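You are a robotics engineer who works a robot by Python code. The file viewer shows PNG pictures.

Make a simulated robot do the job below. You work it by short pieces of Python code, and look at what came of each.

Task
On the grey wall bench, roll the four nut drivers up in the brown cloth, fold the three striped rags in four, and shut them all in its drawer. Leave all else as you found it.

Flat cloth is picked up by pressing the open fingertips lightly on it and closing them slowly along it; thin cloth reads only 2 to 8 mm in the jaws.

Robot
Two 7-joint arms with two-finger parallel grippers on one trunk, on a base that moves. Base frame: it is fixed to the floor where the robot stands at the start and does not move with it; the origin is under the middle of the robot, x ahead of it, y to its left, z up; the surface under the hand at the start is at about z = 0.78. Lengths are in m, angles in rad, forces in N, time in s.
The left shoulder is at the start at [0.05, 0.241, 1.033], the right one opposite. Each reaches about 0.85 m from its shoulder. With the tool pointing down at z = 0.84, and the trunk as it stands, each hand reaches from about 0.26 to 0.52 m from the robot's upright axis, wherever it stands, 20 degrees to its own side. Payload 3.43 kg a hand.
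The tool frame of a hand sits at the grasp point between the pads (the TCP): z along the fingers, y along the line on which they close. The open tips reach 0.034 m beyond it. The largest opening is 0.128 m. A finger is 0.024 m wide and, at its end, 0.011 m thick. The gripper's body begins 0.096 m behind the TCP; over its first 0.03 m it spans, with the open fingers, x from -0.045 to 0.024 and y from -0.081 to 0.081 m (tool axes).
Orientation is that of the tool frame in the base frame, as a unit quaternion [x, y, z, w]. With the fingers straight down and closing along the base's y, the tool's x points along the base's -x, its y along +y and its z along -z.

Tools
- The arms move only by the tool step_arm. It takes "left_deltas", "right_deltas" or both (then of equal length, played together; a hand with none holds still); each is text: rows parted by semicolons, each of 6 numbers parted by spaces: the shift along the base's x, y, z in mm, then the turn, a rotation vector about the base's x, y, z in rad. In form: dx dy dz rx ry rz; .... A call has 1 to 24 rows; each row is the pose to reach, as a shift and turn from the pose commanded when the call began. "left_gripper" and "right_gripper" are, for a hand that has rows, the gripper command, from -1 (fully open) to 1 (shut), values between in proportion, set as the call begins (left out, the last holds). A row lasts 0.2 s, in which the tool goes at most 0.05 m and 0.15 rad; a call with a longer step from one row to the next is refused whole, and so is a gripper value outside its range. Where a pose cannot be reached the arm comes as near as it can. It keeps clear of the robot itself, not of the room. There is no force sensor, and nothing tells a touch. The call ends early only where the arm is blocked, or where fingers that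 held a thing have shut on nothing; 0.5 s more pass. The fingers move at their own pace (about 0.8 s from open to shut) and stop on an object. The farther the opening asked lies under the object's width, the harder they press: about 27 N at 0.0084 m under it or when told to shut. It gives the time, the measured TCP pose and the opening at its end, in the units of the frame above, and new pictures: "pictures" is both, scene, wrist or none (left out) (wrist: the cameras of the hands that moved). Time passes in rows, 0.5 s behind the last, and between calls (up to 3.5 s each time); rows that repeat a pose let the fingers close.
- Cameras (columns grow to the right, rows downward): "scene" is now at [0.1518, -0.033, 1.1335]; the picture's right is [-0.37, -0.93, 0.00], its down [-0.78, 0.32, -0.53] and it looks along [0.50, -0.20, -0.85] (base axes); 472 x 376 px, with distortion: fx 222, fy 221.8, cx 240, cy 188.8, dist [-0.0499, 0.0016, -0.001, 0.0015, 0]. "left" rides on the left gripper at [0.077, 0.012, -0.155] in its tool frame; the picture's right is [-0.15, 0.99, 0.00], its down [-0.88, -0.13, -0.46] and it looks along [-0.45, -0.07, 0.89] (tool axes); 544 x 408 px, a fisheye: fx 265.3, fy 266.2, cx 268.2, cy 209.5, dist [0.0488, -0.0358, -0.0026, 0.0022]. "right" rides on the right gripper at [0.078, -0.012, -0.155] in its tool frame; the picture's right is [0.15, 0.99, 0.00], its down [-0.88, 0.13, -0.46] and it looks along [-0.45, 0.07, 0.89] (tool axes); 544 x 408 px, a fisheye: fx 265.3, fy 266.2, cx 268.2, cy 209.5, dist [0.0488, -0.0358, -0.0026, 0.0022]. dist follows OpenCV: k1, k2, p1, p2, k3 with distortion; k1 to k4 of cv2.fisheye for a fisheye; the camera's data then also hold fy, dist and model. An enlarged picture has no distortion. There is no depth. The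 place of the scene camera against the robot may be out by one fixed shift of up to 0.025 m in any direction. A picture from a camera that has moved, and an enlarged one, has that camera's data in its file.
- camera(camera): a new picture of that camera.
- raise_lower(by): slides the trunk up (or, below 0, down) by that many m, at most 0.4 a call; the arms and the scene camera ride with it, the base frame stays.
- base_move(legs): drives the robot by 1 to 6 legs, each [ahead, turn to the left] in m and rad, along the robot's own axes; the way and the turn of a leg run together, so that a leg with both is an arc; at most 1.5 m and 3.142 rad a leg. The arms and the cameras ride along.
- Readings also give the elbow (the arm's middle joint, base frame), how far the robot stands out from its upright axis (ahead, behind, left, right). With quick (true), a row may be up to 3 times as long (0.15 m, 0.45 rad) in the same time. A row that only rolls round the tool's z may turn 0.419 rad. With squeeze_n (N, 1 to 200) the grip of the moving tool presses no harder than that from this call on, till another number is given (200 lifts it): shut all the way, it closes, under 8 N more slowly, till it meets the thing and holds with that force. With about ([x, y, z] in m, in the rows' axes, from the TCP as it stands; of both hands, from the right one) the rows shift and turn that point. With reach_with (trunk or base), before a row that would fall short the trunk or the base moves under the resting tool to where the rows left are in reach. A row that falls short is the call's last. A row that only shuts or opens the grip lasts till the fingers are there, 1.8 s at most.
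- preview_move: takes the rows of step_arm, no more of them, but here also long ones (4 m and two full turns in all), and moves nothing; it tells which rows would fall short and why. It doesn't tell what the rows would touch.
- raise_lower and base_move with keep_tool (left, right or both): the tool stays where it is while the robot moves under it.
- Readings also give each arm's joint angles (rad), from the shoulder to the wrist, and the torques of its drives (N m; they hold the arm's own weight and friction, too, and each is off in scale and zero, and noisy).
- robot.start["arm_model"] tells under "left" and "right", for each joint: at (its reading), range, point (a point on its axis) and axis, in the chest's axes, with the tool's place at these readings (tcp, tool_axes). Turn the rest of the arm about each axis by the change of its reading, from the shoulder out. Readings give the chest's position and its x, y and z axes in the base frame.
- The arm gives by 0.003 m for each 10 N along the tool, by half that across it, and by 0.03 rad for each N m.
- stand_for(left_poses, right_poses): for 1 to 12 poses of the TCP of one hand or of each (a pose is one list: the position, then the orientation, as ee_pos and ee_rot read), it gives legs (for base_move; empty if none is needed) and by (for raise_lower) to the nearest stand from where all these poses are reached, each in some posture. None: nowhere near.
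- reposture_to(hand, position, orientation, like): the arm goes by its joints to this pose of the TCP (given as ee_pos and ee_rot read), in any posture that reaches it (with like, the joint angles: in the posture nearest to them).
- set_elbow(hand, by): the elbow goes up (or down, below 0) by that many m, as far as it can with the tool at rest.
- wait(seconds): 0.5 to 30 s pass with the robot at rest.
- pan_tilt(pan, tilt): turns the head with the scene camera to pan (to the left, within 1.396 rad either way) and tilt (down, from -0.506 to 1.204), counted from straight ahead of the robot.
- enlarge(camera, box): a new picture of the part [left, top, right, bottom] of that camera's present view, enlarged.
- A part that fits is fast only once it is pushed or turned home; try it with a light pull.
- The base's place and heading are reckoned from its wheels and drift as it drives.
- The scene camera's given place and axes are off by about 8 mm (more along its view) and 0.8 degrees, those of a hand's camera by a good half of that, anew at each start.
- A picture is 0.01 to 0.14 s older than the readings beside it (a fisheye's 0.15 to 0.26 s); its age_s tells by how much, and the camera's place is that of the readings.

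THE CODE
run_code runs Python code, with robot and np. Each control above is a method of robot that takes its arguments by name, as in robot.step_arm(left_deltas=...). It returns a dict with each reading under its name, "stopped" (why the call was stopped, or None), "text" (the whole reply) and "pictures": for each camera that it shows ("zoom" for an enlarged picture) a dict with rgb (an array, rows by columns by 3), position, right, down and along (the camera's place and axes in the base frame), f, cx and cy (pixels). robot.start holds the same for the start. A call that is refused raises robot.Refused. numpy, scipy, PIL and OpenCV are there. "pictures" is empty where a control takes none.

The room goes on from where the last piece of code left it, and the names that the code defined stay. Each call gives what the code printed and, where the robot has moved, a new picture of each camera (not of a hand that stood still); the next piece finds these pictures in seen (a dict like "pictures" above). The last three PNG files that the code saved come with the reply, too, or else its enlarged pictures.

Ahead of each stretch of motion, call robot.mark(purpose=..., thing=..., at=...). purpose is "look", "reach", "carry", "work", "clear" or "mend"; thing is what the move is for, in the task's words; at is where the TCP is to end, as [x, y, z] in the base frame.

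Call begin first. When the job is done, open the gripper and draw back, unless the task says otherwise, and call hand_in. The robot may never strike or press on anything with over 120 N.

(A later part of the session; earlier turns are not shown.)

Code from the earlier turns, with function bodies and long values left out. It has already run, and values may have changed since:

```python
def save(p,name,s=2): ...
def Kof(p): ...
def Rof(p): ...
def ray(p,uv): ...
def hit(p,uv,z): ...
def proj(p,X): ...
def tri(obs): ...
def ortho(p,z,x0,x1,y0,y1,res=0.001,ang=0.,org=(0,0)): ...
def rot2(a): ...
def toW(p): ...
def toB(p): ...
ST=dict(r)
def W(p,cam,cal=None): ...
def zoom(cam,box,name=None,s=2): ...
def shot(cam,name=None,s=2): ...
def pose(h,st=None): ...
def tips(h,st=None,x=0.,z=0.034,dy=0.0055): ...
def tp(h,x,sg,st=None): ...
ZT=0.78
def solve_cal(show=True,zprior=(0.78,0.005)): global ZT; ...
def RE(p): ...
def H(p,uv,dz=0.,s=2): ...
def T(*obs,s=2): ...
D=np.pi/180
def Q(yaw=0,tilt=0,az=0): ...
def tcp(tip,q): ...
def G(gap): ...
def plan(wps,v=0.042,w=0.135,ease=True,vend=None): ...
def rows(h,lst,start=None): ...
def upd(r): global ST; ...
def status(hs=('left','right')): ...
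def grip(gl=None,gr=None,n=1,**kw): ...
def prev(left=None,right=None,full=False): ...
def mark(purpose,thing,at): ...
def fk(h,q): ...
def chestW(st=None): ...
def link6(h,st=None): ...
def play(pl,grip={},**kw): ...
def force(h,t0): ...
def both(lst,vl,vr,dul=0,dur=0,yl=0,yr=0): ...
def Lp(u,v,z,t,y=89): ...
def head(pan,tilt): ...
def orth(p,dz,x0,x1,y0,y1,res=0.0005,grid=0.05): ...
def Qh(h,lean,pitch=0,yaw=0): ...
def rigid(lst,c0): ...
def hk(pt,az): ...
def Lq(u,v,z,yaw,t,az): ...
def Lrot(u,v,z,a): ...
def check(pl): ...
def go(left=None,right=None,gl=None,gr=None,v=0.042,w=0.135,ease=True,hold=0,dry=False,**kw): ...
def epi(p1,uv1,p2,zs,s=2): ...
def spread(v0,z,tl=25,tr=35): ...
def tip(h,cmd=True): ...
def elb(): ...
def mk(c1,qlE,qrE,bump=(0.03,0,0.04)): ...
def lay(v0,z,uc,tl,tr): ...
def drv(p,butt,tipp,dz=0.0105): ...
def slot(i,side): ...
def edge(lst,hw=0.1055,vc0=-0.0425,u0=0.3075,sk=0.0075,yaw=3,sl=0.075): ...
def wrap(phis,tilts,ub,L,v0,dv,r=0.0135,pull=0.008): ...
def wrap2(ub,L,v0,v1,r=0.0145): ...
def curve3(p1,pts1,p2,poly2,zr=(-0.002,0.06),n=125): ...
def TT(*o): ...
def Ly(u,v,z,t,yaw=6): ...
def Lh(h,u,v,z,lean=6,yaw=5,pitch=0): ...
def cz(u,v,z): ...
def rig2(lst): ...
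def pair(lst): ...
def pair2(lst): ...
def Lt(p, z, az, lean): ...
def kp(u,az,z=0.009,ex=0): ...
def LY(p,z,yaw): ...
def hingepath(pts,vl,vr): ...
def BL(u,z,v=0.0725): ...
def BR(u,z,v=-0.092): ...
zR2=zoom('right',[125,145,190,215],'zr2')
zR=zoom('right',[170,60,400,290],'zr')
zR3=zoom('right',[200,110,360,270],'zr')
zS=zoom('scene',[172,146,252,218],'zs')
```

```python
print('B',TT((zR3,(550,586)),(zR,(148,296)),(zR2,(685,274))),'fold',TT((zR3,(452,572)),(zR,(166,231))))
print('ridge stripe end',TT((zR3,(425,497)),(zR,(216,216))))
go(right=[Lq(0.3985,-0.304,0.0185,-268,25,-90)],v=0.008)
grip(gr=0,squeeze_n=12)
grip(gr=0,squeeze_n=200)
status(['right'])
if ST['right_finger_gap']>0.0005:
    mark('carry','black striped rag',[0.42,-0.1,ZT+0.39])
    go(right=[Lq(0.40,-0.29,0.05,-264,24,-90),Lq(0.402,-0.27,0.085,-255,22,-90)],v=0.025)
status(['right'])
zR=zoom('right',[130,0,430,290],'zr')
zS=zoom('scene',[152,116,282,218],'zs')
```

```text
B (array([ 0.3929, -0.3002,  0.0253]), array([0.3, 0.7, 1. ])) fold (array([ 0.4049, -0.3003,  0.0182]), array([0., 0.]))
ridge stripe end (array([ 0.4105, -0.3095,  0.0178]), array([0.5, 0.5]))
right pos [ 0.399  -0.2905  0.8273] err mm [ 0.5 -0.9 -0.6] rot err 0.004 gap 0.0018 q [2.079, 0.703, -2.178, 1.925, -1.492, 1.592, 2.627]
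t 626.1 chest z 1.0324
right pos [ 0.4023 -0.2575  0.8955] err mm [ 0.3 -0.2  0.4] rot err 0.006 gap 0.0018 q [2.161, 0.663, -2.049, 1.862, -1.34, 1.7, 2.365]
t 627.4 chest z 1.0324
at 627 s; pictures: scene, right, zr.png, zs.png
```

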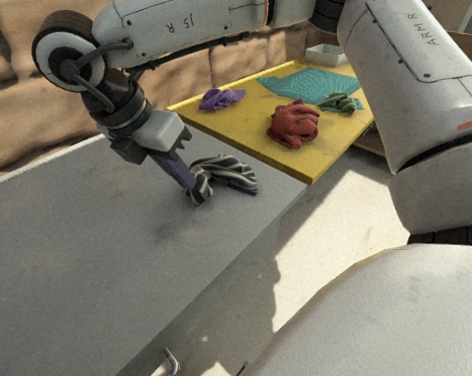

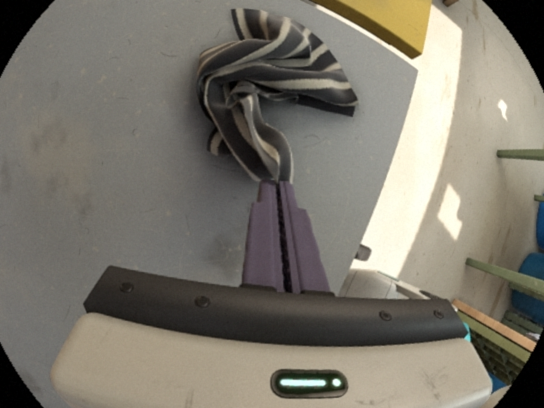

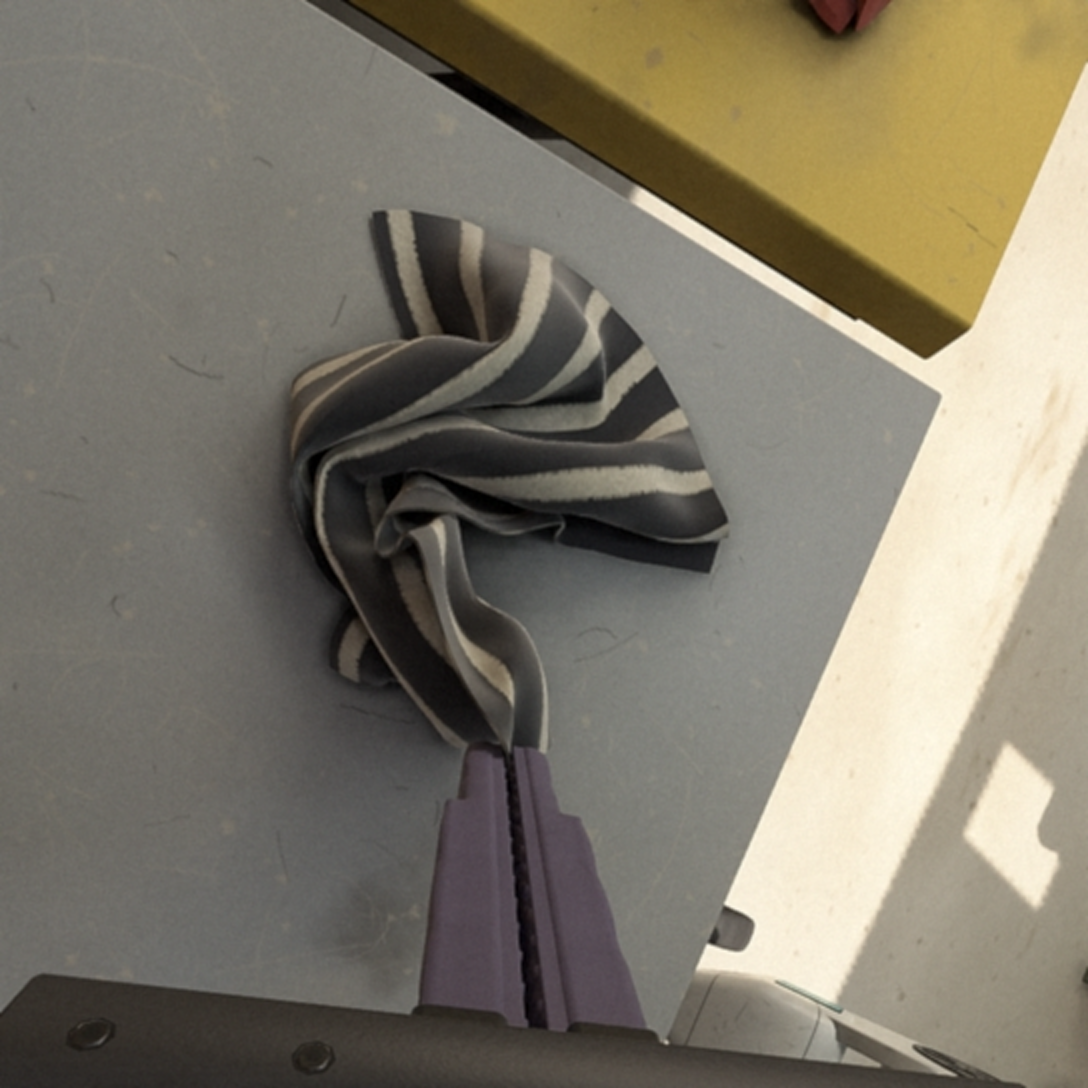

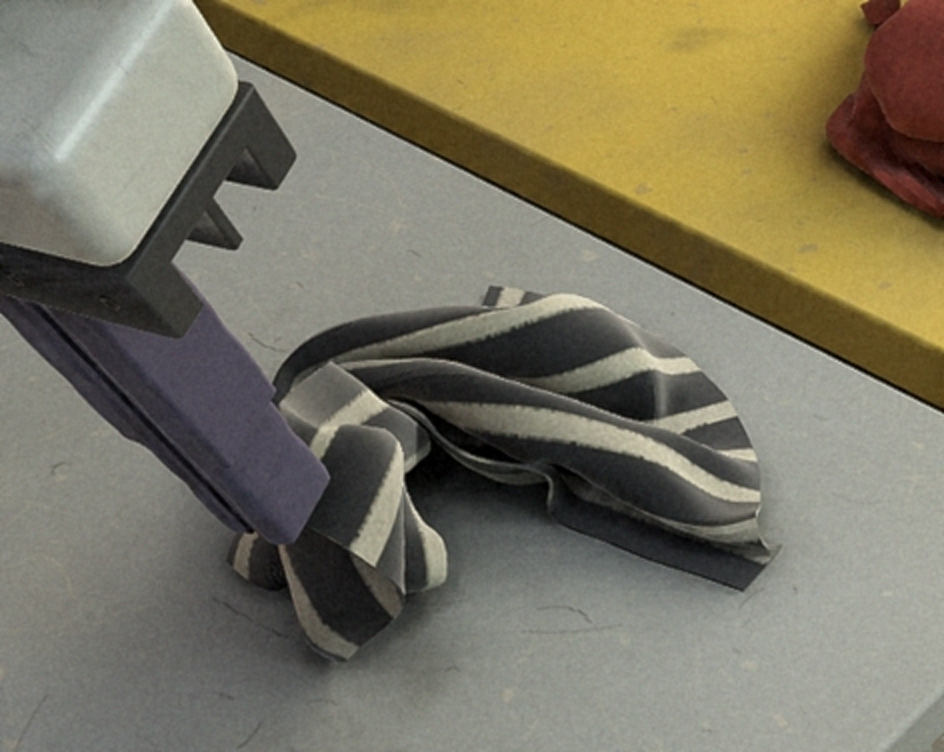

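```python
z1=zoom('scene',[178,160,222,212],'z1')
z2=zoom('right',[230,110,310,200],'z2')
z3=zoom('left',[200,0,340,90],'z3')
```

```text
at 627 s; pictures: z1.png, z2.png, z3.png
```

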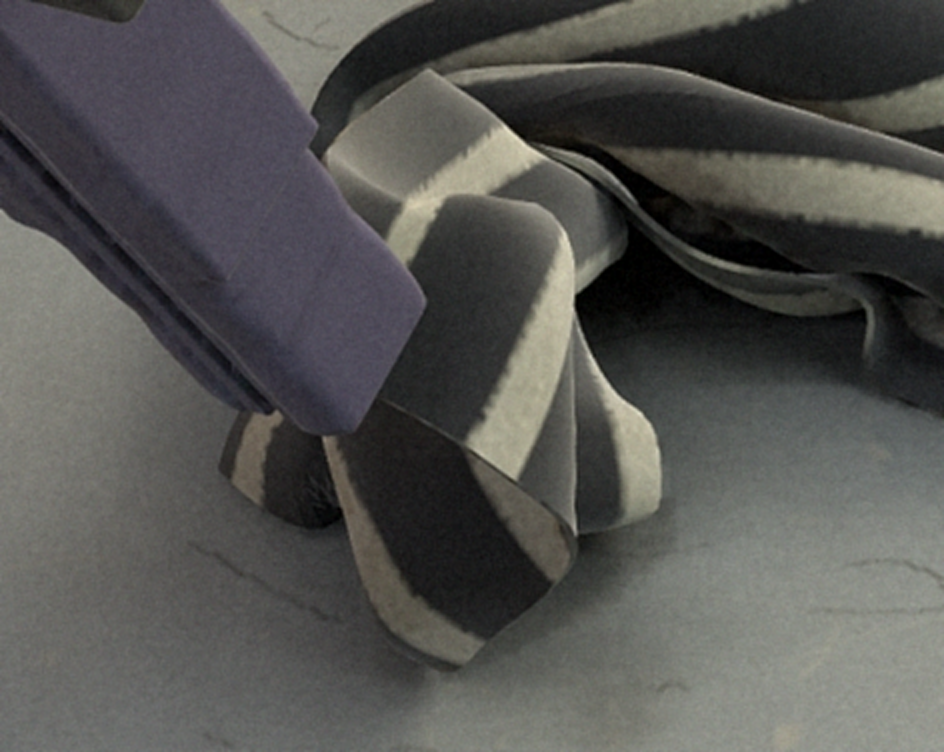

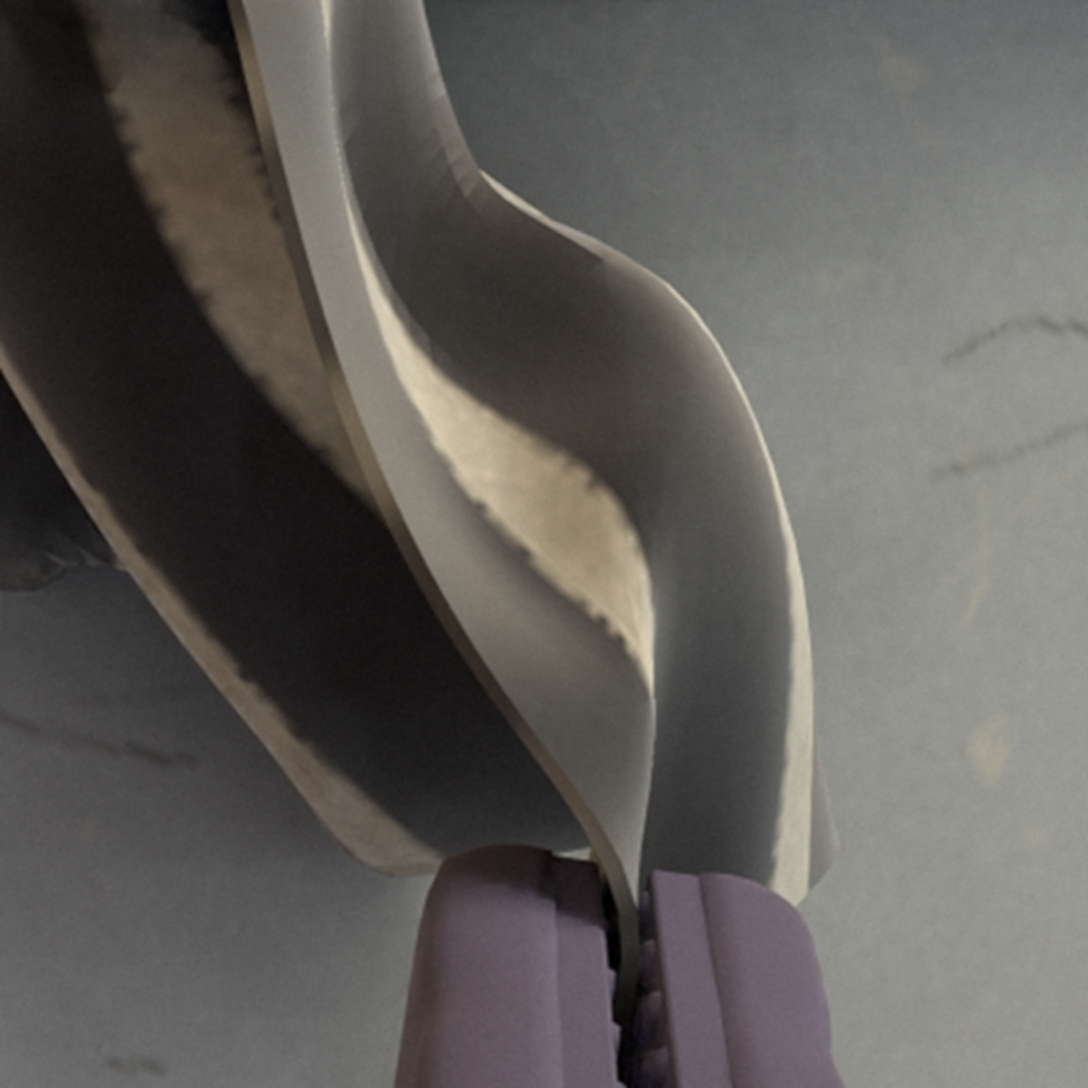

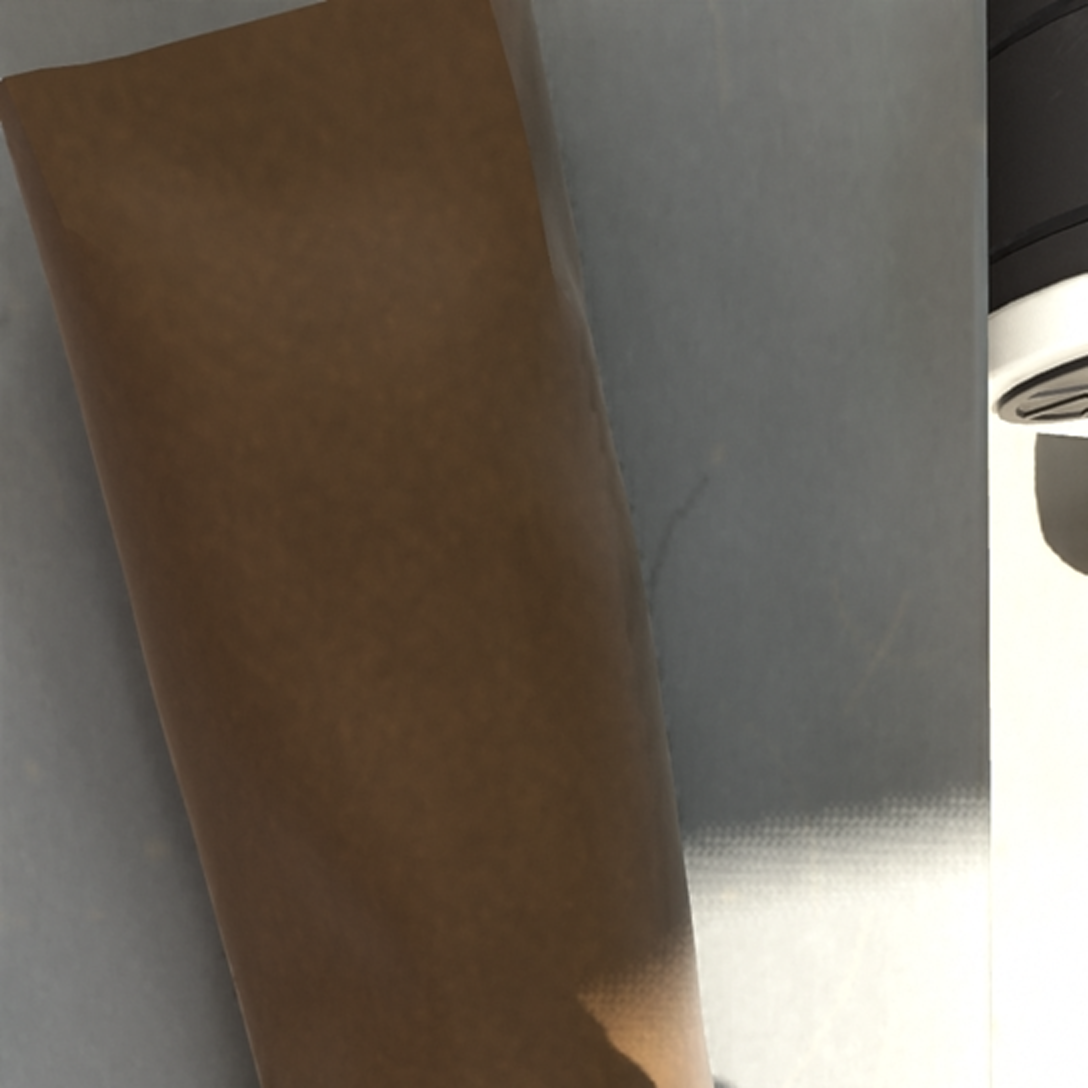

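```python
for z,t in ((0.38,40),(0.38,55),(0.42,55),(0.46,60)):
    print(z,t);go(right=[Lq(0.41,-0.22,0.2,-190,5,-90),Lq(0.42,-0.13,z-0.06,-125,t*0.6,90),Lq(0.43,-0.06,z,-90,t,90)],dry=True)
def pairI(lst):  # cameras inward, closing along u: (u,vc,z,pitch,hw,lean)
    return dict(left=[Lh('left',u,vc+hw,z,ln,0,p) for u,vc,z,p,hw,ln in lst],right=[Lh('right',u,vc-hw,z,ln,0,p) for u,vc,z,p,hw,ln in lst])
print(robot.start['arm_model']['right'])
```

```text
0.38 40
24 rows: every row is in reach
0.38 55
25 rows: every row is in reach
0.42 55
25 rows: every row is in reach
0.46 60
25 rows: every row is in reach
{'at': [1.83975, 0.66305, -1.53432, 1.86541, -1.3069, 1.70047, -1.91864], 'range': [[-1.15192, 2.96706], [-0.40143, 2.56563], [-2.56563, 2.56563], [0.03491, 2.51327], [-2.86234, 2.86234], [-2.00713, 2.00713], [-3.00197, 3.00197]], 'point': [[0.05, -0.1768, 0.0], [0.05, -0.2412, 0.0], [0.1207, -0.2984, 0.0195], [0.2972, -0.4162, 0.0689], [0.3475, -0.3339, 0.0865], [0.4164, -0.1437, 0.1128], [0.4164, -0.1437, 0.0578]], 'axis': [[0.0, -1.0, 0.0], [0.2657, 0.0, -0.9641], [0.7598, -0.6155, 0.2094], [-0.2872, -0.0287, 0.9574], [0.3375, 0.9324, 0.1292], [-0.9403, 0.3403, 0.0005], [-0.0006, 0.0, -1.0]], 'slides': [False, False, False, False, False, False, False], 'tcp': [0.4163, -0.1437, -0.1232], 'tool_axes': [[-1.0, -0.0006, 0.0006], [-0.0006, 1.0, 0.0], [-0.0006, 0.0, -1.0]]}
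at 627 s; pictures: scene
```

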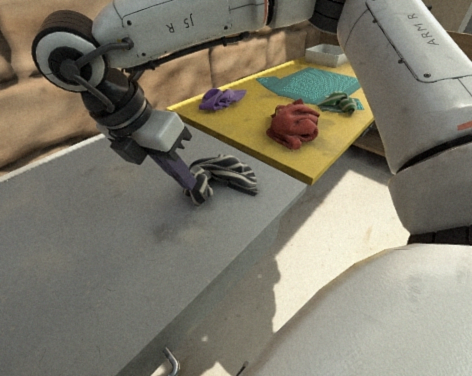

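```python
head(0,0.55)
mark('carry','black striped rag',[0.43,-0.088,ZT+0.44])
go(right=[Lq(0.41,-0.23,0.2,-195,5,-90),Lq(0.42,-0.14,0.35,-130,32,90),Lq(0.43,-0.06,0.42,-90,55,90)],
   left=[LY((0.36,0.33),0.13,90),Lq(0.40,0.23,0.17,90,30,-90),Lq(0.43,0.15,0.16,90,55,-90)],gl=0.04,w=0.14)
status();print(elb())
robot.wait(seconds=1.0)
pS=shot('scene','s');pL=shot('left','l');pR=shot('right','r')
```

```text
left pos [0.4305 0.1777 0.958 ] err mm [ 0.5 -0.2 -0.1] rot err 0.006 gap 0.0396 q [1.937, 1.112, -1.852, 1.691, -0.538, 1.147, -1.201]
right pos [ 0.4304 -0.0888  1.2175] err mm [ 0.4 -0.9 -0.6] rot err 0.005 gap 0.0018 q [1.995, 0.642, -1.138, 1.223, -0.759, 1.567, -0.583]
t 634.3 chest z 1.0312
elbows [0.1666 0.5129 1.081 ] [ 0.2543 -0.41    1.145 ]
None
at 637 s; pictures: scene, right, left, s.png, l.png, r.png
```

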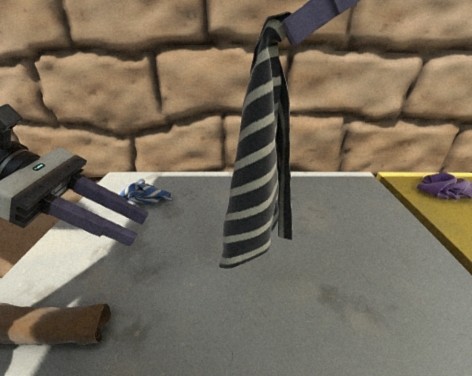

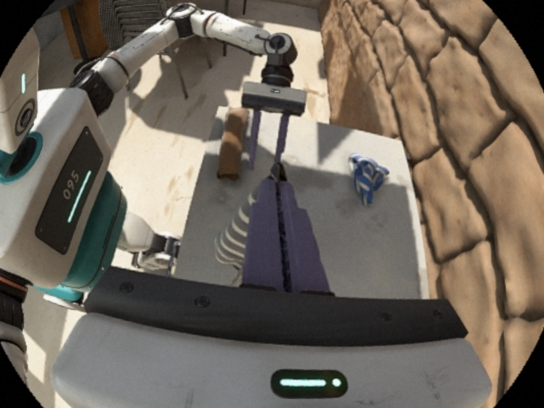

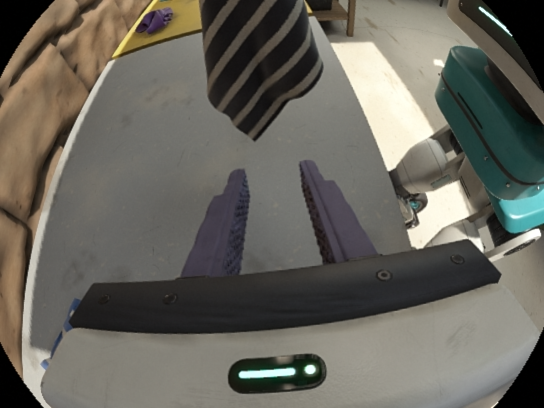

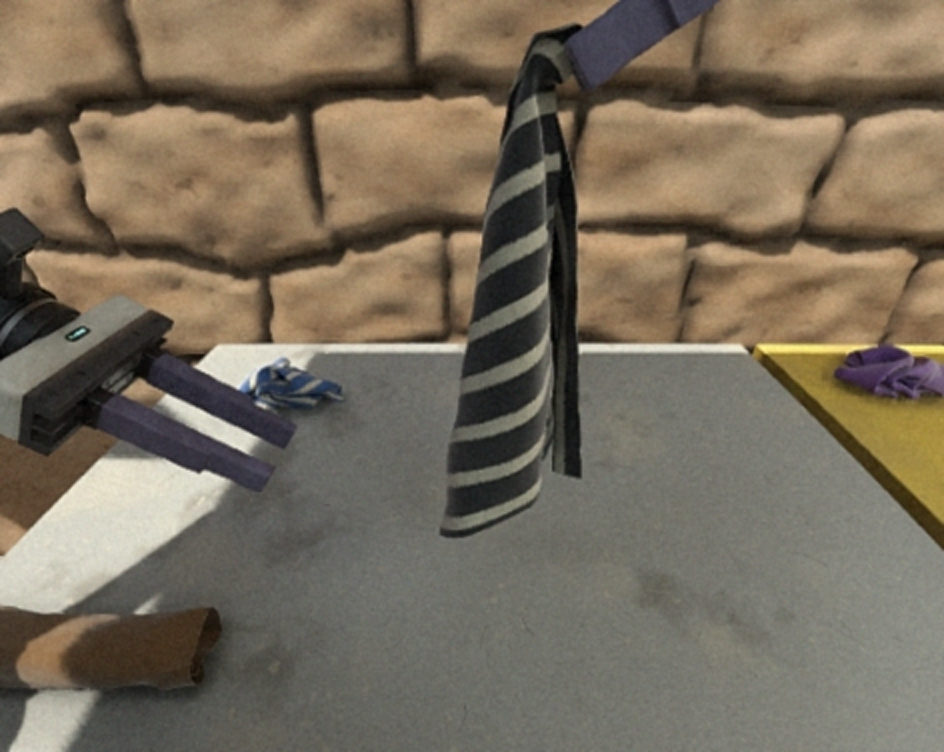

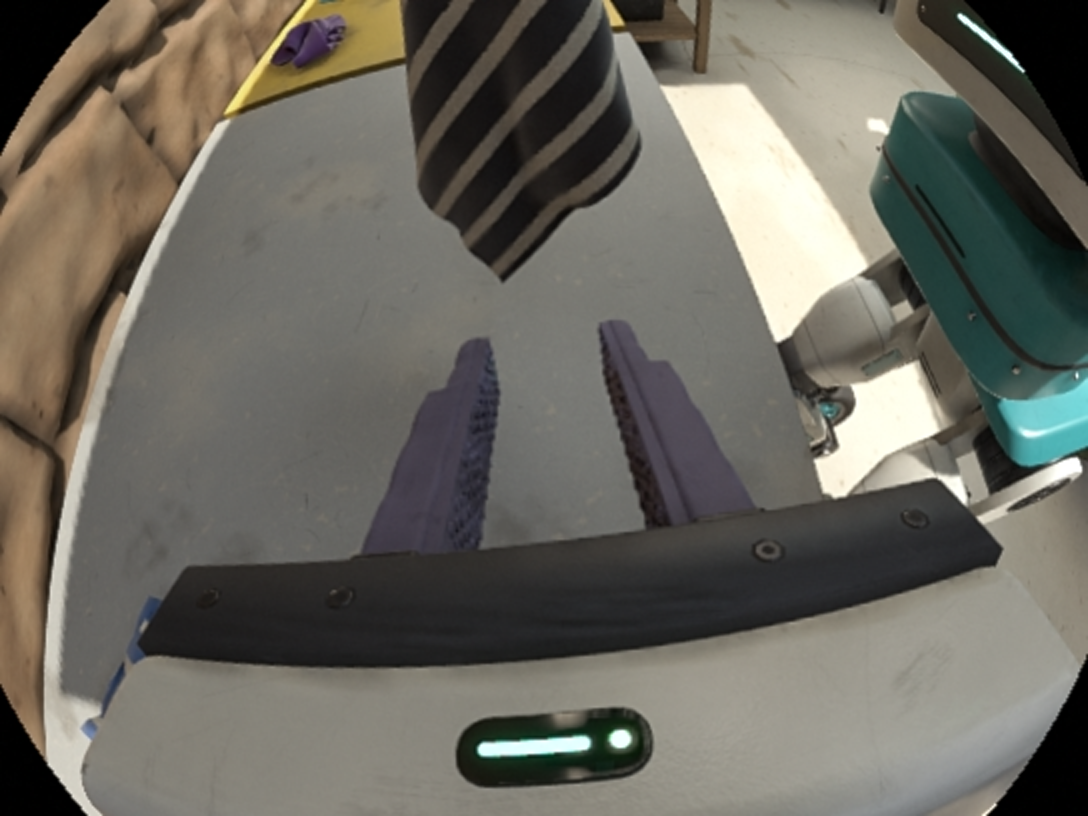

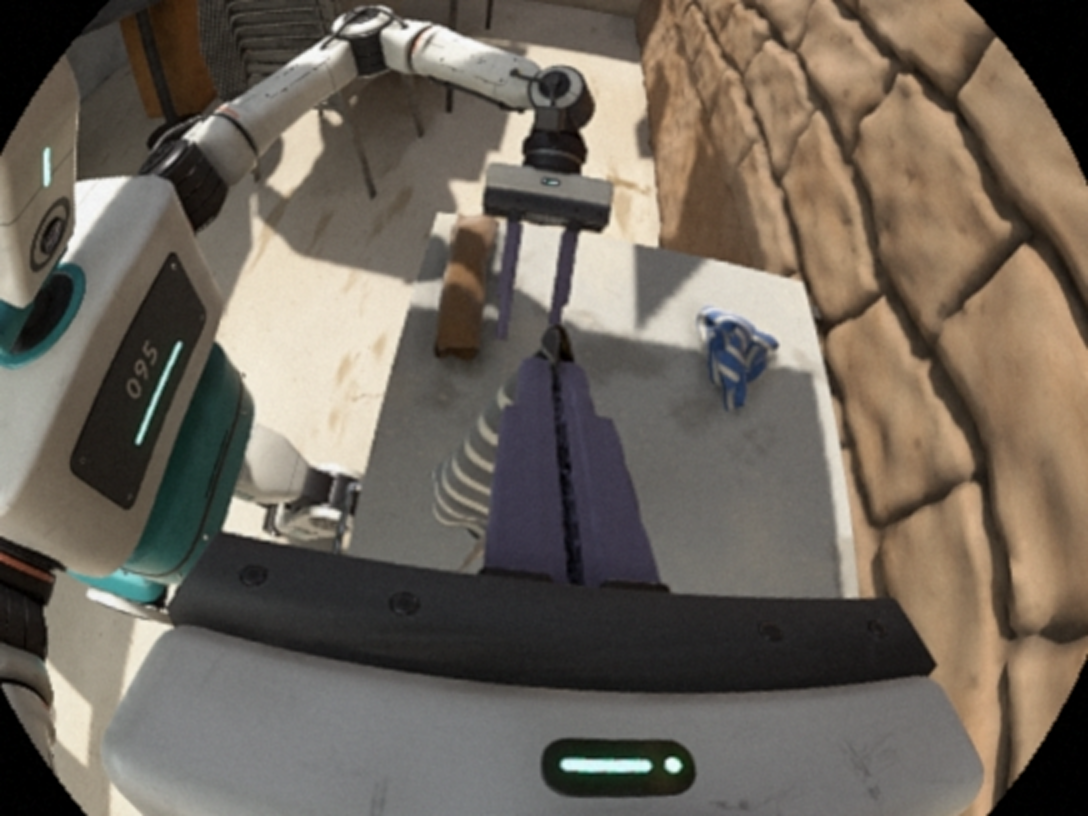

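```python
zS=zoom('scene',[205,170,325,280],'zs')
zL=zoom('left',[180,0,340,160],'zl')
zR=zoom('right',[195,180,295,300],'zr')
print('bottom',TT((pS,(443,534)),(pL,(502,281))))
```

```text
bottom (array([0.4527, 0.0203, 0.0537]), array([9.1, 9.1]))
at 639 s; pictures: zs.png, zl.png, zr.png
```

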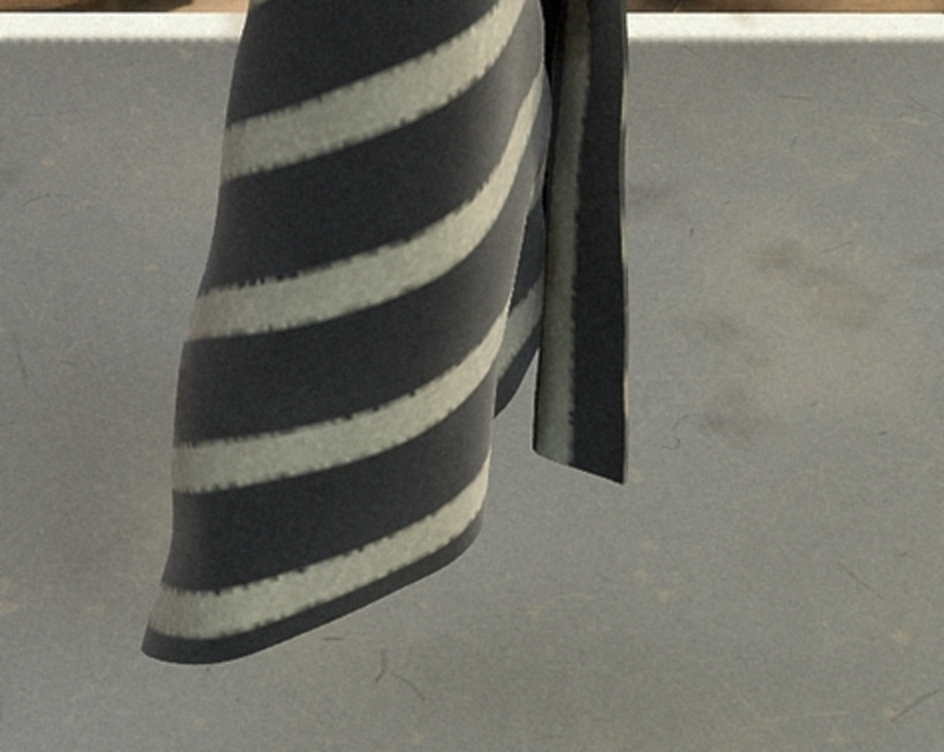

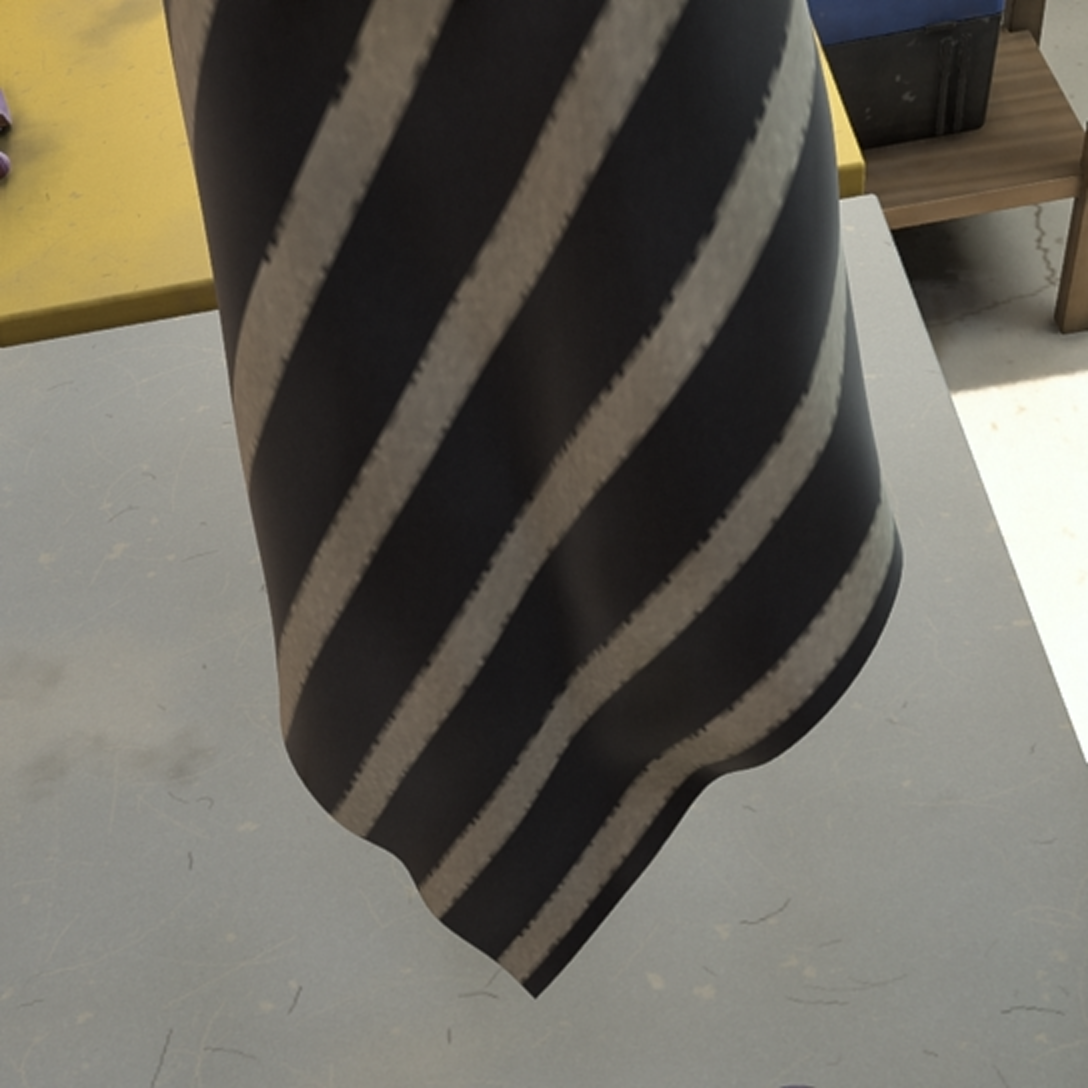

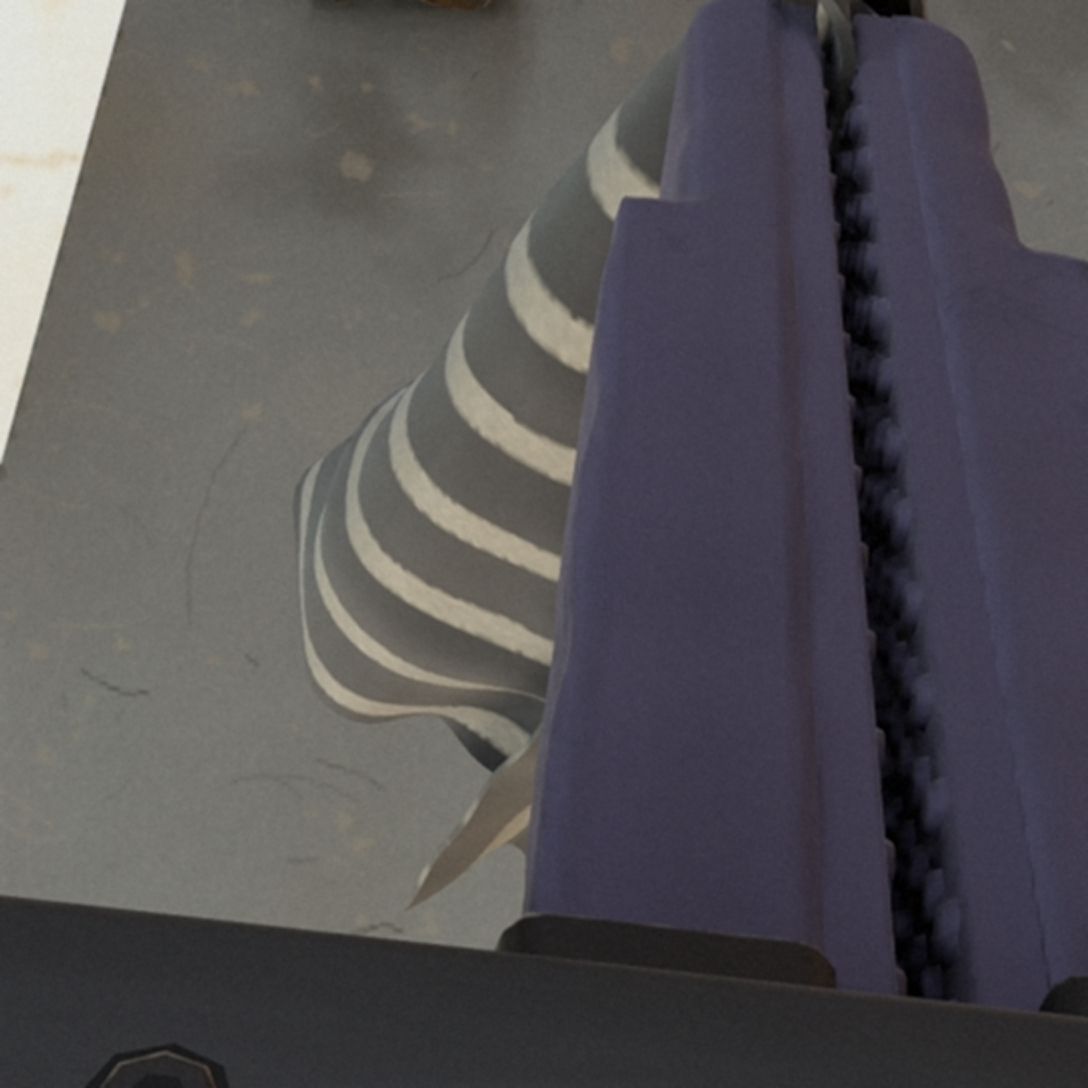

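```python
print('A',TT((zS,(624,484)),(zR,(411,908))))
print('A edge');curve3(zS,[(600,475),(572,464),(550,457),(534,450)],zR,[(411,908),(450,875),(500,845),(528,850)],zr=(0.1,0.2))
print('A hem');curve3(zS,[(626,400),(627,300),(627,200)],zR,[(411,908),(425,870),(470,810),(500,770),(540,730)],zr=(0.12,0.3))
print('bottom ray',[np.round(H(zL,(535,998),z).ravel()-[0,0,ZT],4) for z in (0.02,0.035,0.05)])
print(tip('right')-[0,0,ZT])
```

```text
A (array([ 0.3967, -0.0807,  0.1678]), array([0.8, 0.8]))
A edge
(600, 475) [ 0.3997 -0.0769  0.1669] px 0.3 sens 5.3 px/mm
(572, 464) [ 0.4046 -0.0718  0.1653] px 1.2 sens 5.2 px/mm
(550, 457) [ 0.4093 -0.0678  0.1629] px 1.8 sens 5.2 px/mm
(534, 450) [ 0.4148 -0.0652  0.1597] px 0.8 sens 5.2 px/mm
A hem
(626, 400) [ 0.3984 -0.0798  0.1897] px 2.6 sens 8.0 px/mm
(627, 300) [ 0.4023 -0.0782  0.2129] px 2.7 sens 8.6 px/mm
(627, 200) [ 0.4062 -0.0765  0.2347] px 5.7 sens 9.2 px/mm
bottom ray [array([ 0.4577, -0.014 ,  0.02  ]), array([ 0.4561, -0.0004,  0.035 ]), array([0.4545, 0.0132, 0.05  ])]
[ 0.43 -0.06  0.42]
at 639 s; pictures: none, as the robot has not moved
```

```python
mark('reach','black striped rag',[0.42,-0.02,ZT+0.175])
def Rt(p,z,az,lean): q=Q(az-180,lean,az);return (tcp([p[0],p[1],ZT+z],q),q)
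go(right=[Rt((0.455,-0.07),0.42,45,55),Rt((0.47,-0.08),0.42,0,55)],left=[Lt((0.40,0.08),0.17,-66,68),Lt((0.385,0.015),0.175,-42,80)],gl=0.034,v=0.03,w=0.12)
status();print(elb())
robot.wait(seconds=0.5)
zS=zoom('scene',[175,160,315,280],'zs')
zL=zoom('left',[170,40,370,240],'zl')
```

```text
left hand would fall short: row 10, 11, 12, 13, 14, 15 (row 10: the arm can't take that pose from this posture; short by 0.008 m and 0.052 rad; the last pose is in reach with the trunk moved by 0.15 m; with reach_with the robot looks for a place from which the rows are in reach)
Traceback (most recent call last):
  File "code233", line 3, in <module>
    go(right=[Rt((0.455,-0.07),0.42,45,55),Rt((0.47,-0.08),0.42,0,55)],left=[Lt((0.40,0.08),0.17,-66,68),Lt((0.385,0.015),0.175,-42,80)],gl=0.034,v=0.03,w=0.12)
    ~~^^^^^^^^^^^^^^^^^^^^^^^^^^^^^^^^^^^^^^^^^^^^^^^^^^^^^^^^^^^^^^^^^^^^^^^^^^^^^^^^^^^^^^^^^^^^^^^^^^^^^^^^^^^^^^^^^^^^^^^^^^^^^^^^^^^^^^^^^^^^^^^^^^^^^^^^^^
  File "code77", line 12, in go
    if 'every row is in reach' not in t: print(t);raise RuntimeError('not in reach, nothing moved')
                                                  ^^^^^^^^^^^^^^^^^^^^^^^^^^^^^^^^^^^^^^^^^^^^^^^^^
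RuntimeError: not in reach, nothing moved
at 639 s; pictures: scene
```

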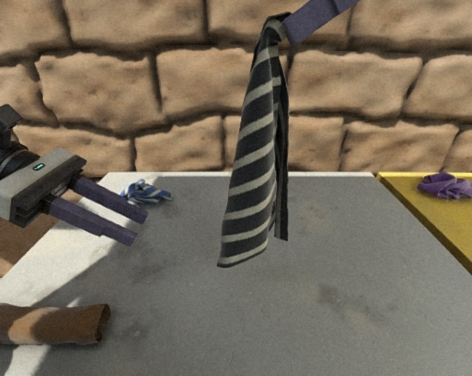

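```python
def tryp(**kw):
    v=kw.pop('v',0.042);w=kw.pop('w',0.135)
    pl=plan({h:x for h,x in kw.items() if x is not None},v,w,True);t=check(pl)
    return 'OK' if 'every row is in reach' in t else t[:230].replace('\n',' | ')
for U in (0.47,0.52,0.56):
  for ln,az in ((60,-42),(70,-42),(80,-42),(80,-55)):
    Ap=np.array([U-0.021,-0.047]);d=np.array([np.cos(az*D),np.sin(az*D)])
    print(U,ln,az,tryp(right=[Rt((0.43+(U-0.43)/2,-0.07),0.42,45,55),Rt((U,-0.08),0.42,0,55),Rt((U,-0.08),0.42,0,55)],left=[Lt((0.42,0.08),0.17,-66,(55+ln)/2),Lt(Ap-0.06*d,0.18,az,ln),Lt(Ap+0.015*d,0.175,az,ln)]))
```

```text
0.47 60 -42 OK
0.47 70 -42 left hand would fall short: row 11, 12, 13 (row 11: joint 4 at its end (1 is at the shoulder); short by 0.005 m and 0.017 rad; another posture of the arm reaches the last pose; with reach_with the robot looks for a place from whic
0.47 80 -42 left hand would fall short: row 11, 12, 13 (row 11: joint 4 at its end (1 is at the shoulder); short by 0.015 m and 0.07 rad; another posture of the arm reaches the last pose; with reach_with the robot looks for a place from which
0.47 80 -55 OK
0.52 60 -42 OK
0.52 70 -42 OK
0.52 80 -42 OK
0.52 80 -55 OK
0.56 60 -42 OK
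0.56 70 -42 OK
0.56 80 -42 OK
0.56 80 -55 OK
at 639 s; pictures: scene
```

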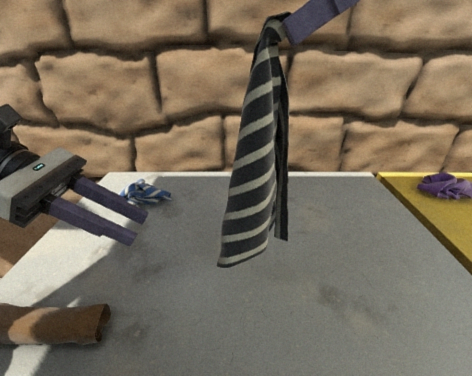

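```python
U=0.52;az=-42;ln=76
Ap=np.array([U-0.021,-0.047]);d=np.array([np.cos(az*D),np.sin(az*D)])
go(right=[Rt((0.48,-0.07),0.42,45,55),Rt((U,-0.08),0.418,0,55),Rt((U,-0.08),0.392,0,55)],left=[Lt((0.425,0.09),0.165,-66,65),Lt(Ap-0.085*d,0.165,az,ln),Lt(Ap-0.06*d,0.16,az,ln)],gl=0.034,v=[0.03,0.03,0.012],w=0.12)
status();print(elb())
robot.wait(seconds=0.5)
zS=zoom('scene',[195,150,315,270],'zs')
zL=zoom('left',[170,40,370,240],'zl')
```

```text
left pos [0.4297 0.0156 0.9471] err mm [-0.2  0.3  0.3] rot err 0.004 gap 0.0338 q [1.237, 0.859, -1.344, 2.424, -2.852, 0.876, 1.157]
right pos [ 0.4924 -0.0807  1.1894] err mm [ 0.2 -0.7 -0.7] rot err 0.005 gap 0.0018 q [2.459, 0.457, -1.669, 1.7, -1.653, 1.447, 1.248]
t 642.8 chest z 1.0319
elbows [0.2267 0.4654 0.965 ] [ 0.2044 -0.3582  1.253 ]
None
at 644 s; pictures: scene, right, left, zs.png, zl.png
```

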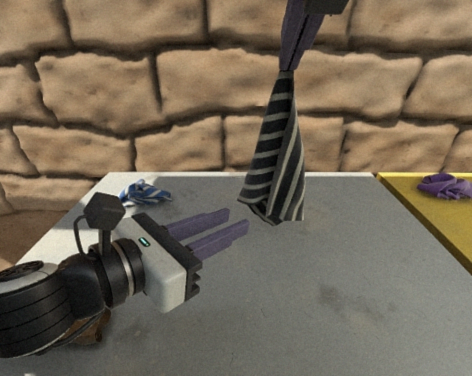

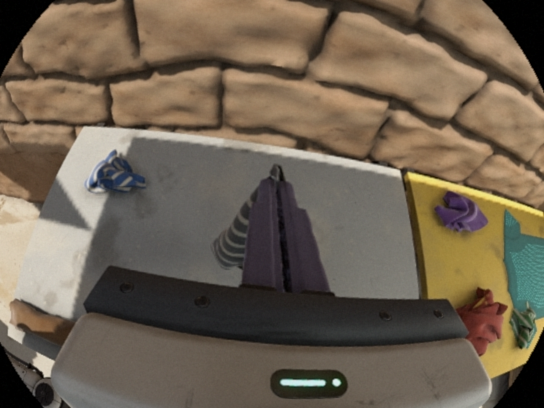

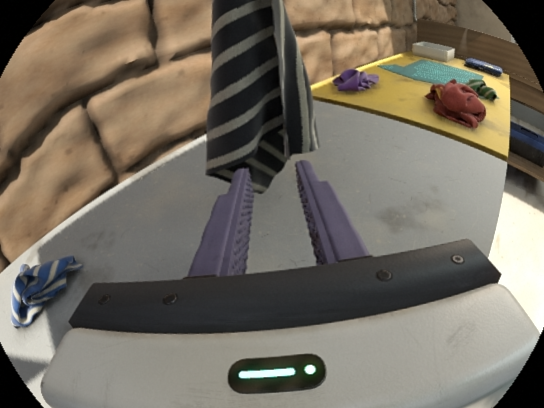

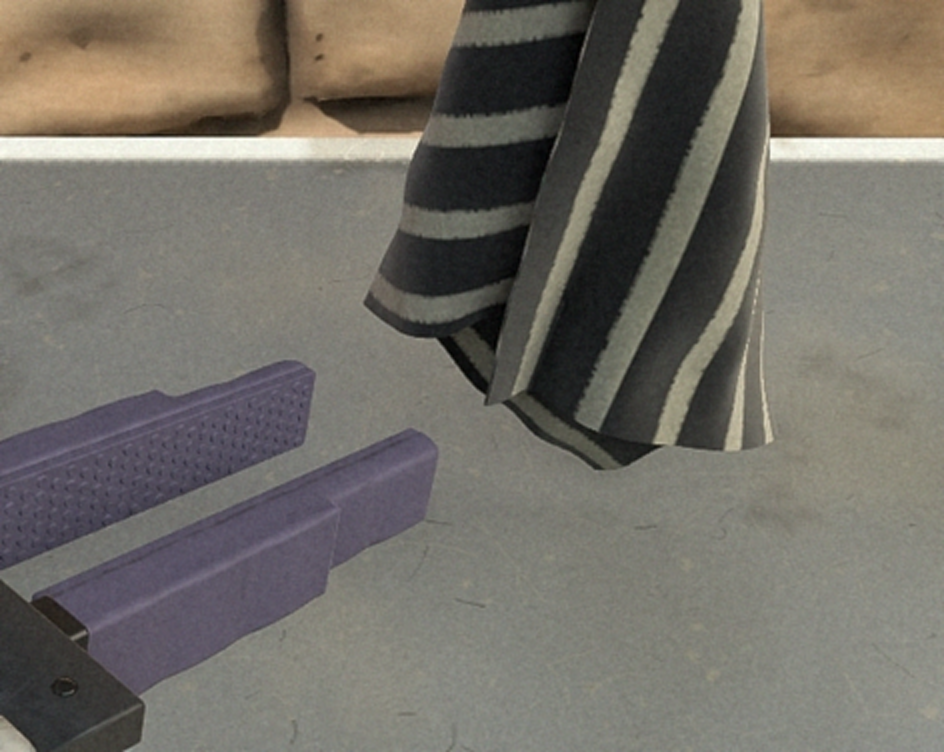

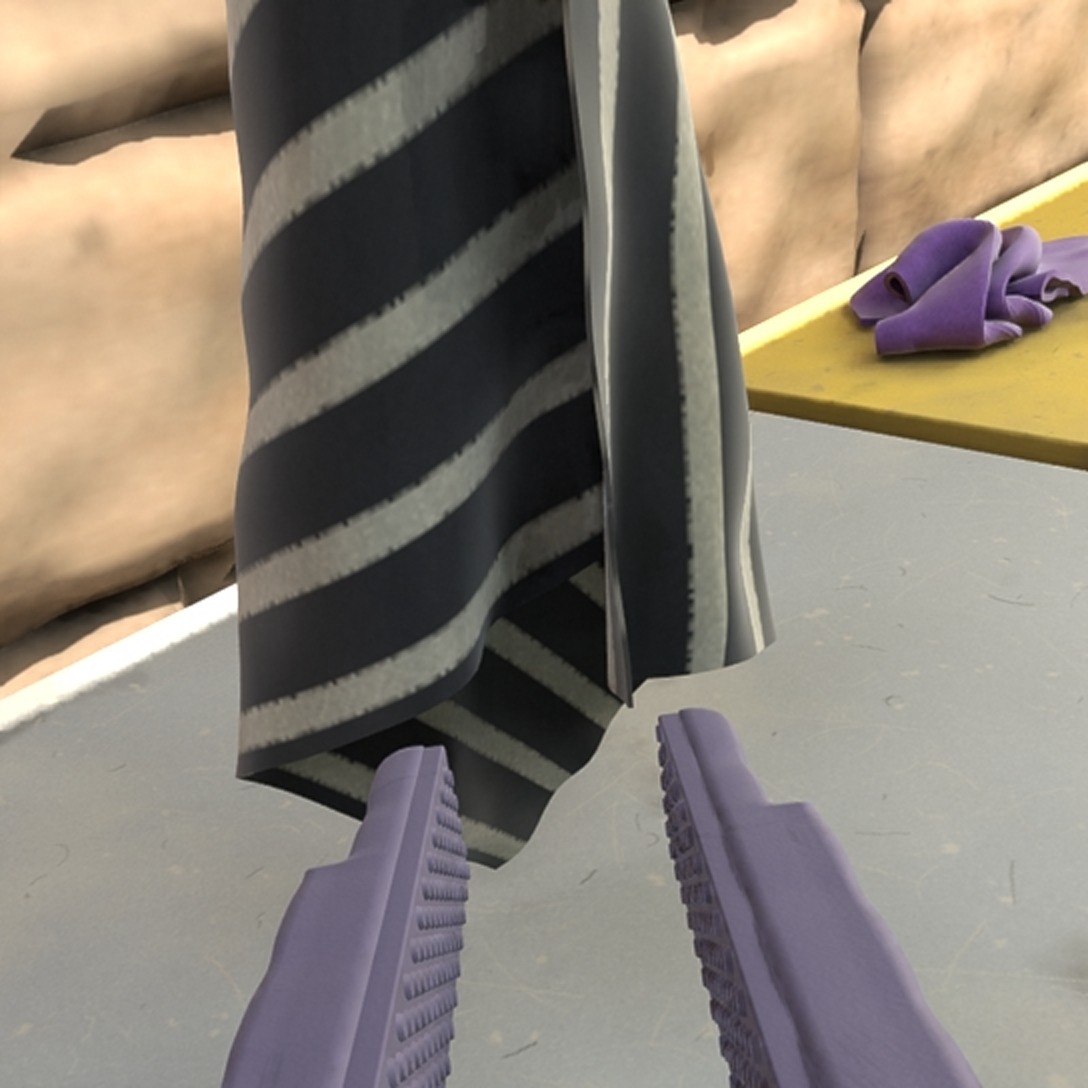

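```python
Ap,r=TT((zS,(486,405)),(zL,(632,707)));print(Ap,r)
print('edge',TT((zS,(528,392)),(zL,(626,640))),TT((zS,(573,416)),(zL,(688,673))))
print('tip',tip('left')-[0,0,ZT])
G_=Ap[:2]+0.016*d
print(tryp(left=[Lt(Ap[:2]-0.02*d,Ap[2]+0.013,az,ln),Lt(G_,Ap[2]+0.008,az,ln)],v=0.015))
```

```text
[ 0.4751 -0.0432  0.1511] [2.3 2.3]
edge (array([ 0.4854, -0.0561,  0.1528]), array([1.7, 1.7])) (array([ 0.4835, -0.0699,  0.1415]), array([1.2, 1.2]))
tip [ 0.4544 -0.0069  0.16  ]
OK
at 648 s; pictures: scene
```

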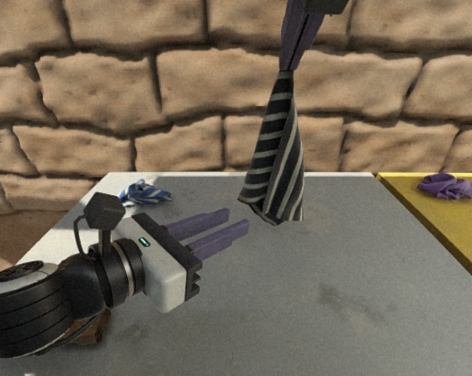

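```python
az=-45;d=np.array([np.cos(az*D),np.sin(az*D)])
go(left=[Lt(Ap[:2]-0.015*d,Ap[2]+0.011,az,ln),Lt(Ap[:2]+0.016*d,Ap[2]+0.007,az,ln)],v=0.014)
status(['left'])
zS=zoom('scene',[235,185,295,245],'zs')
zL=zoom('left',[220,120,340,240],'zl')
```

```text
left pos [ 0.4633 -0.031   0.9447] err mm [ 0.2  0.2 -0.2] rot err 0.004 gap 0.0338 q [1.272, 0.693, -1.368, 2.232, -2.815, 0.81, 1.105]
t 650.2 chest z 1.0319
at 651 s; pictures: scene, left, zs.png, zl.png
```

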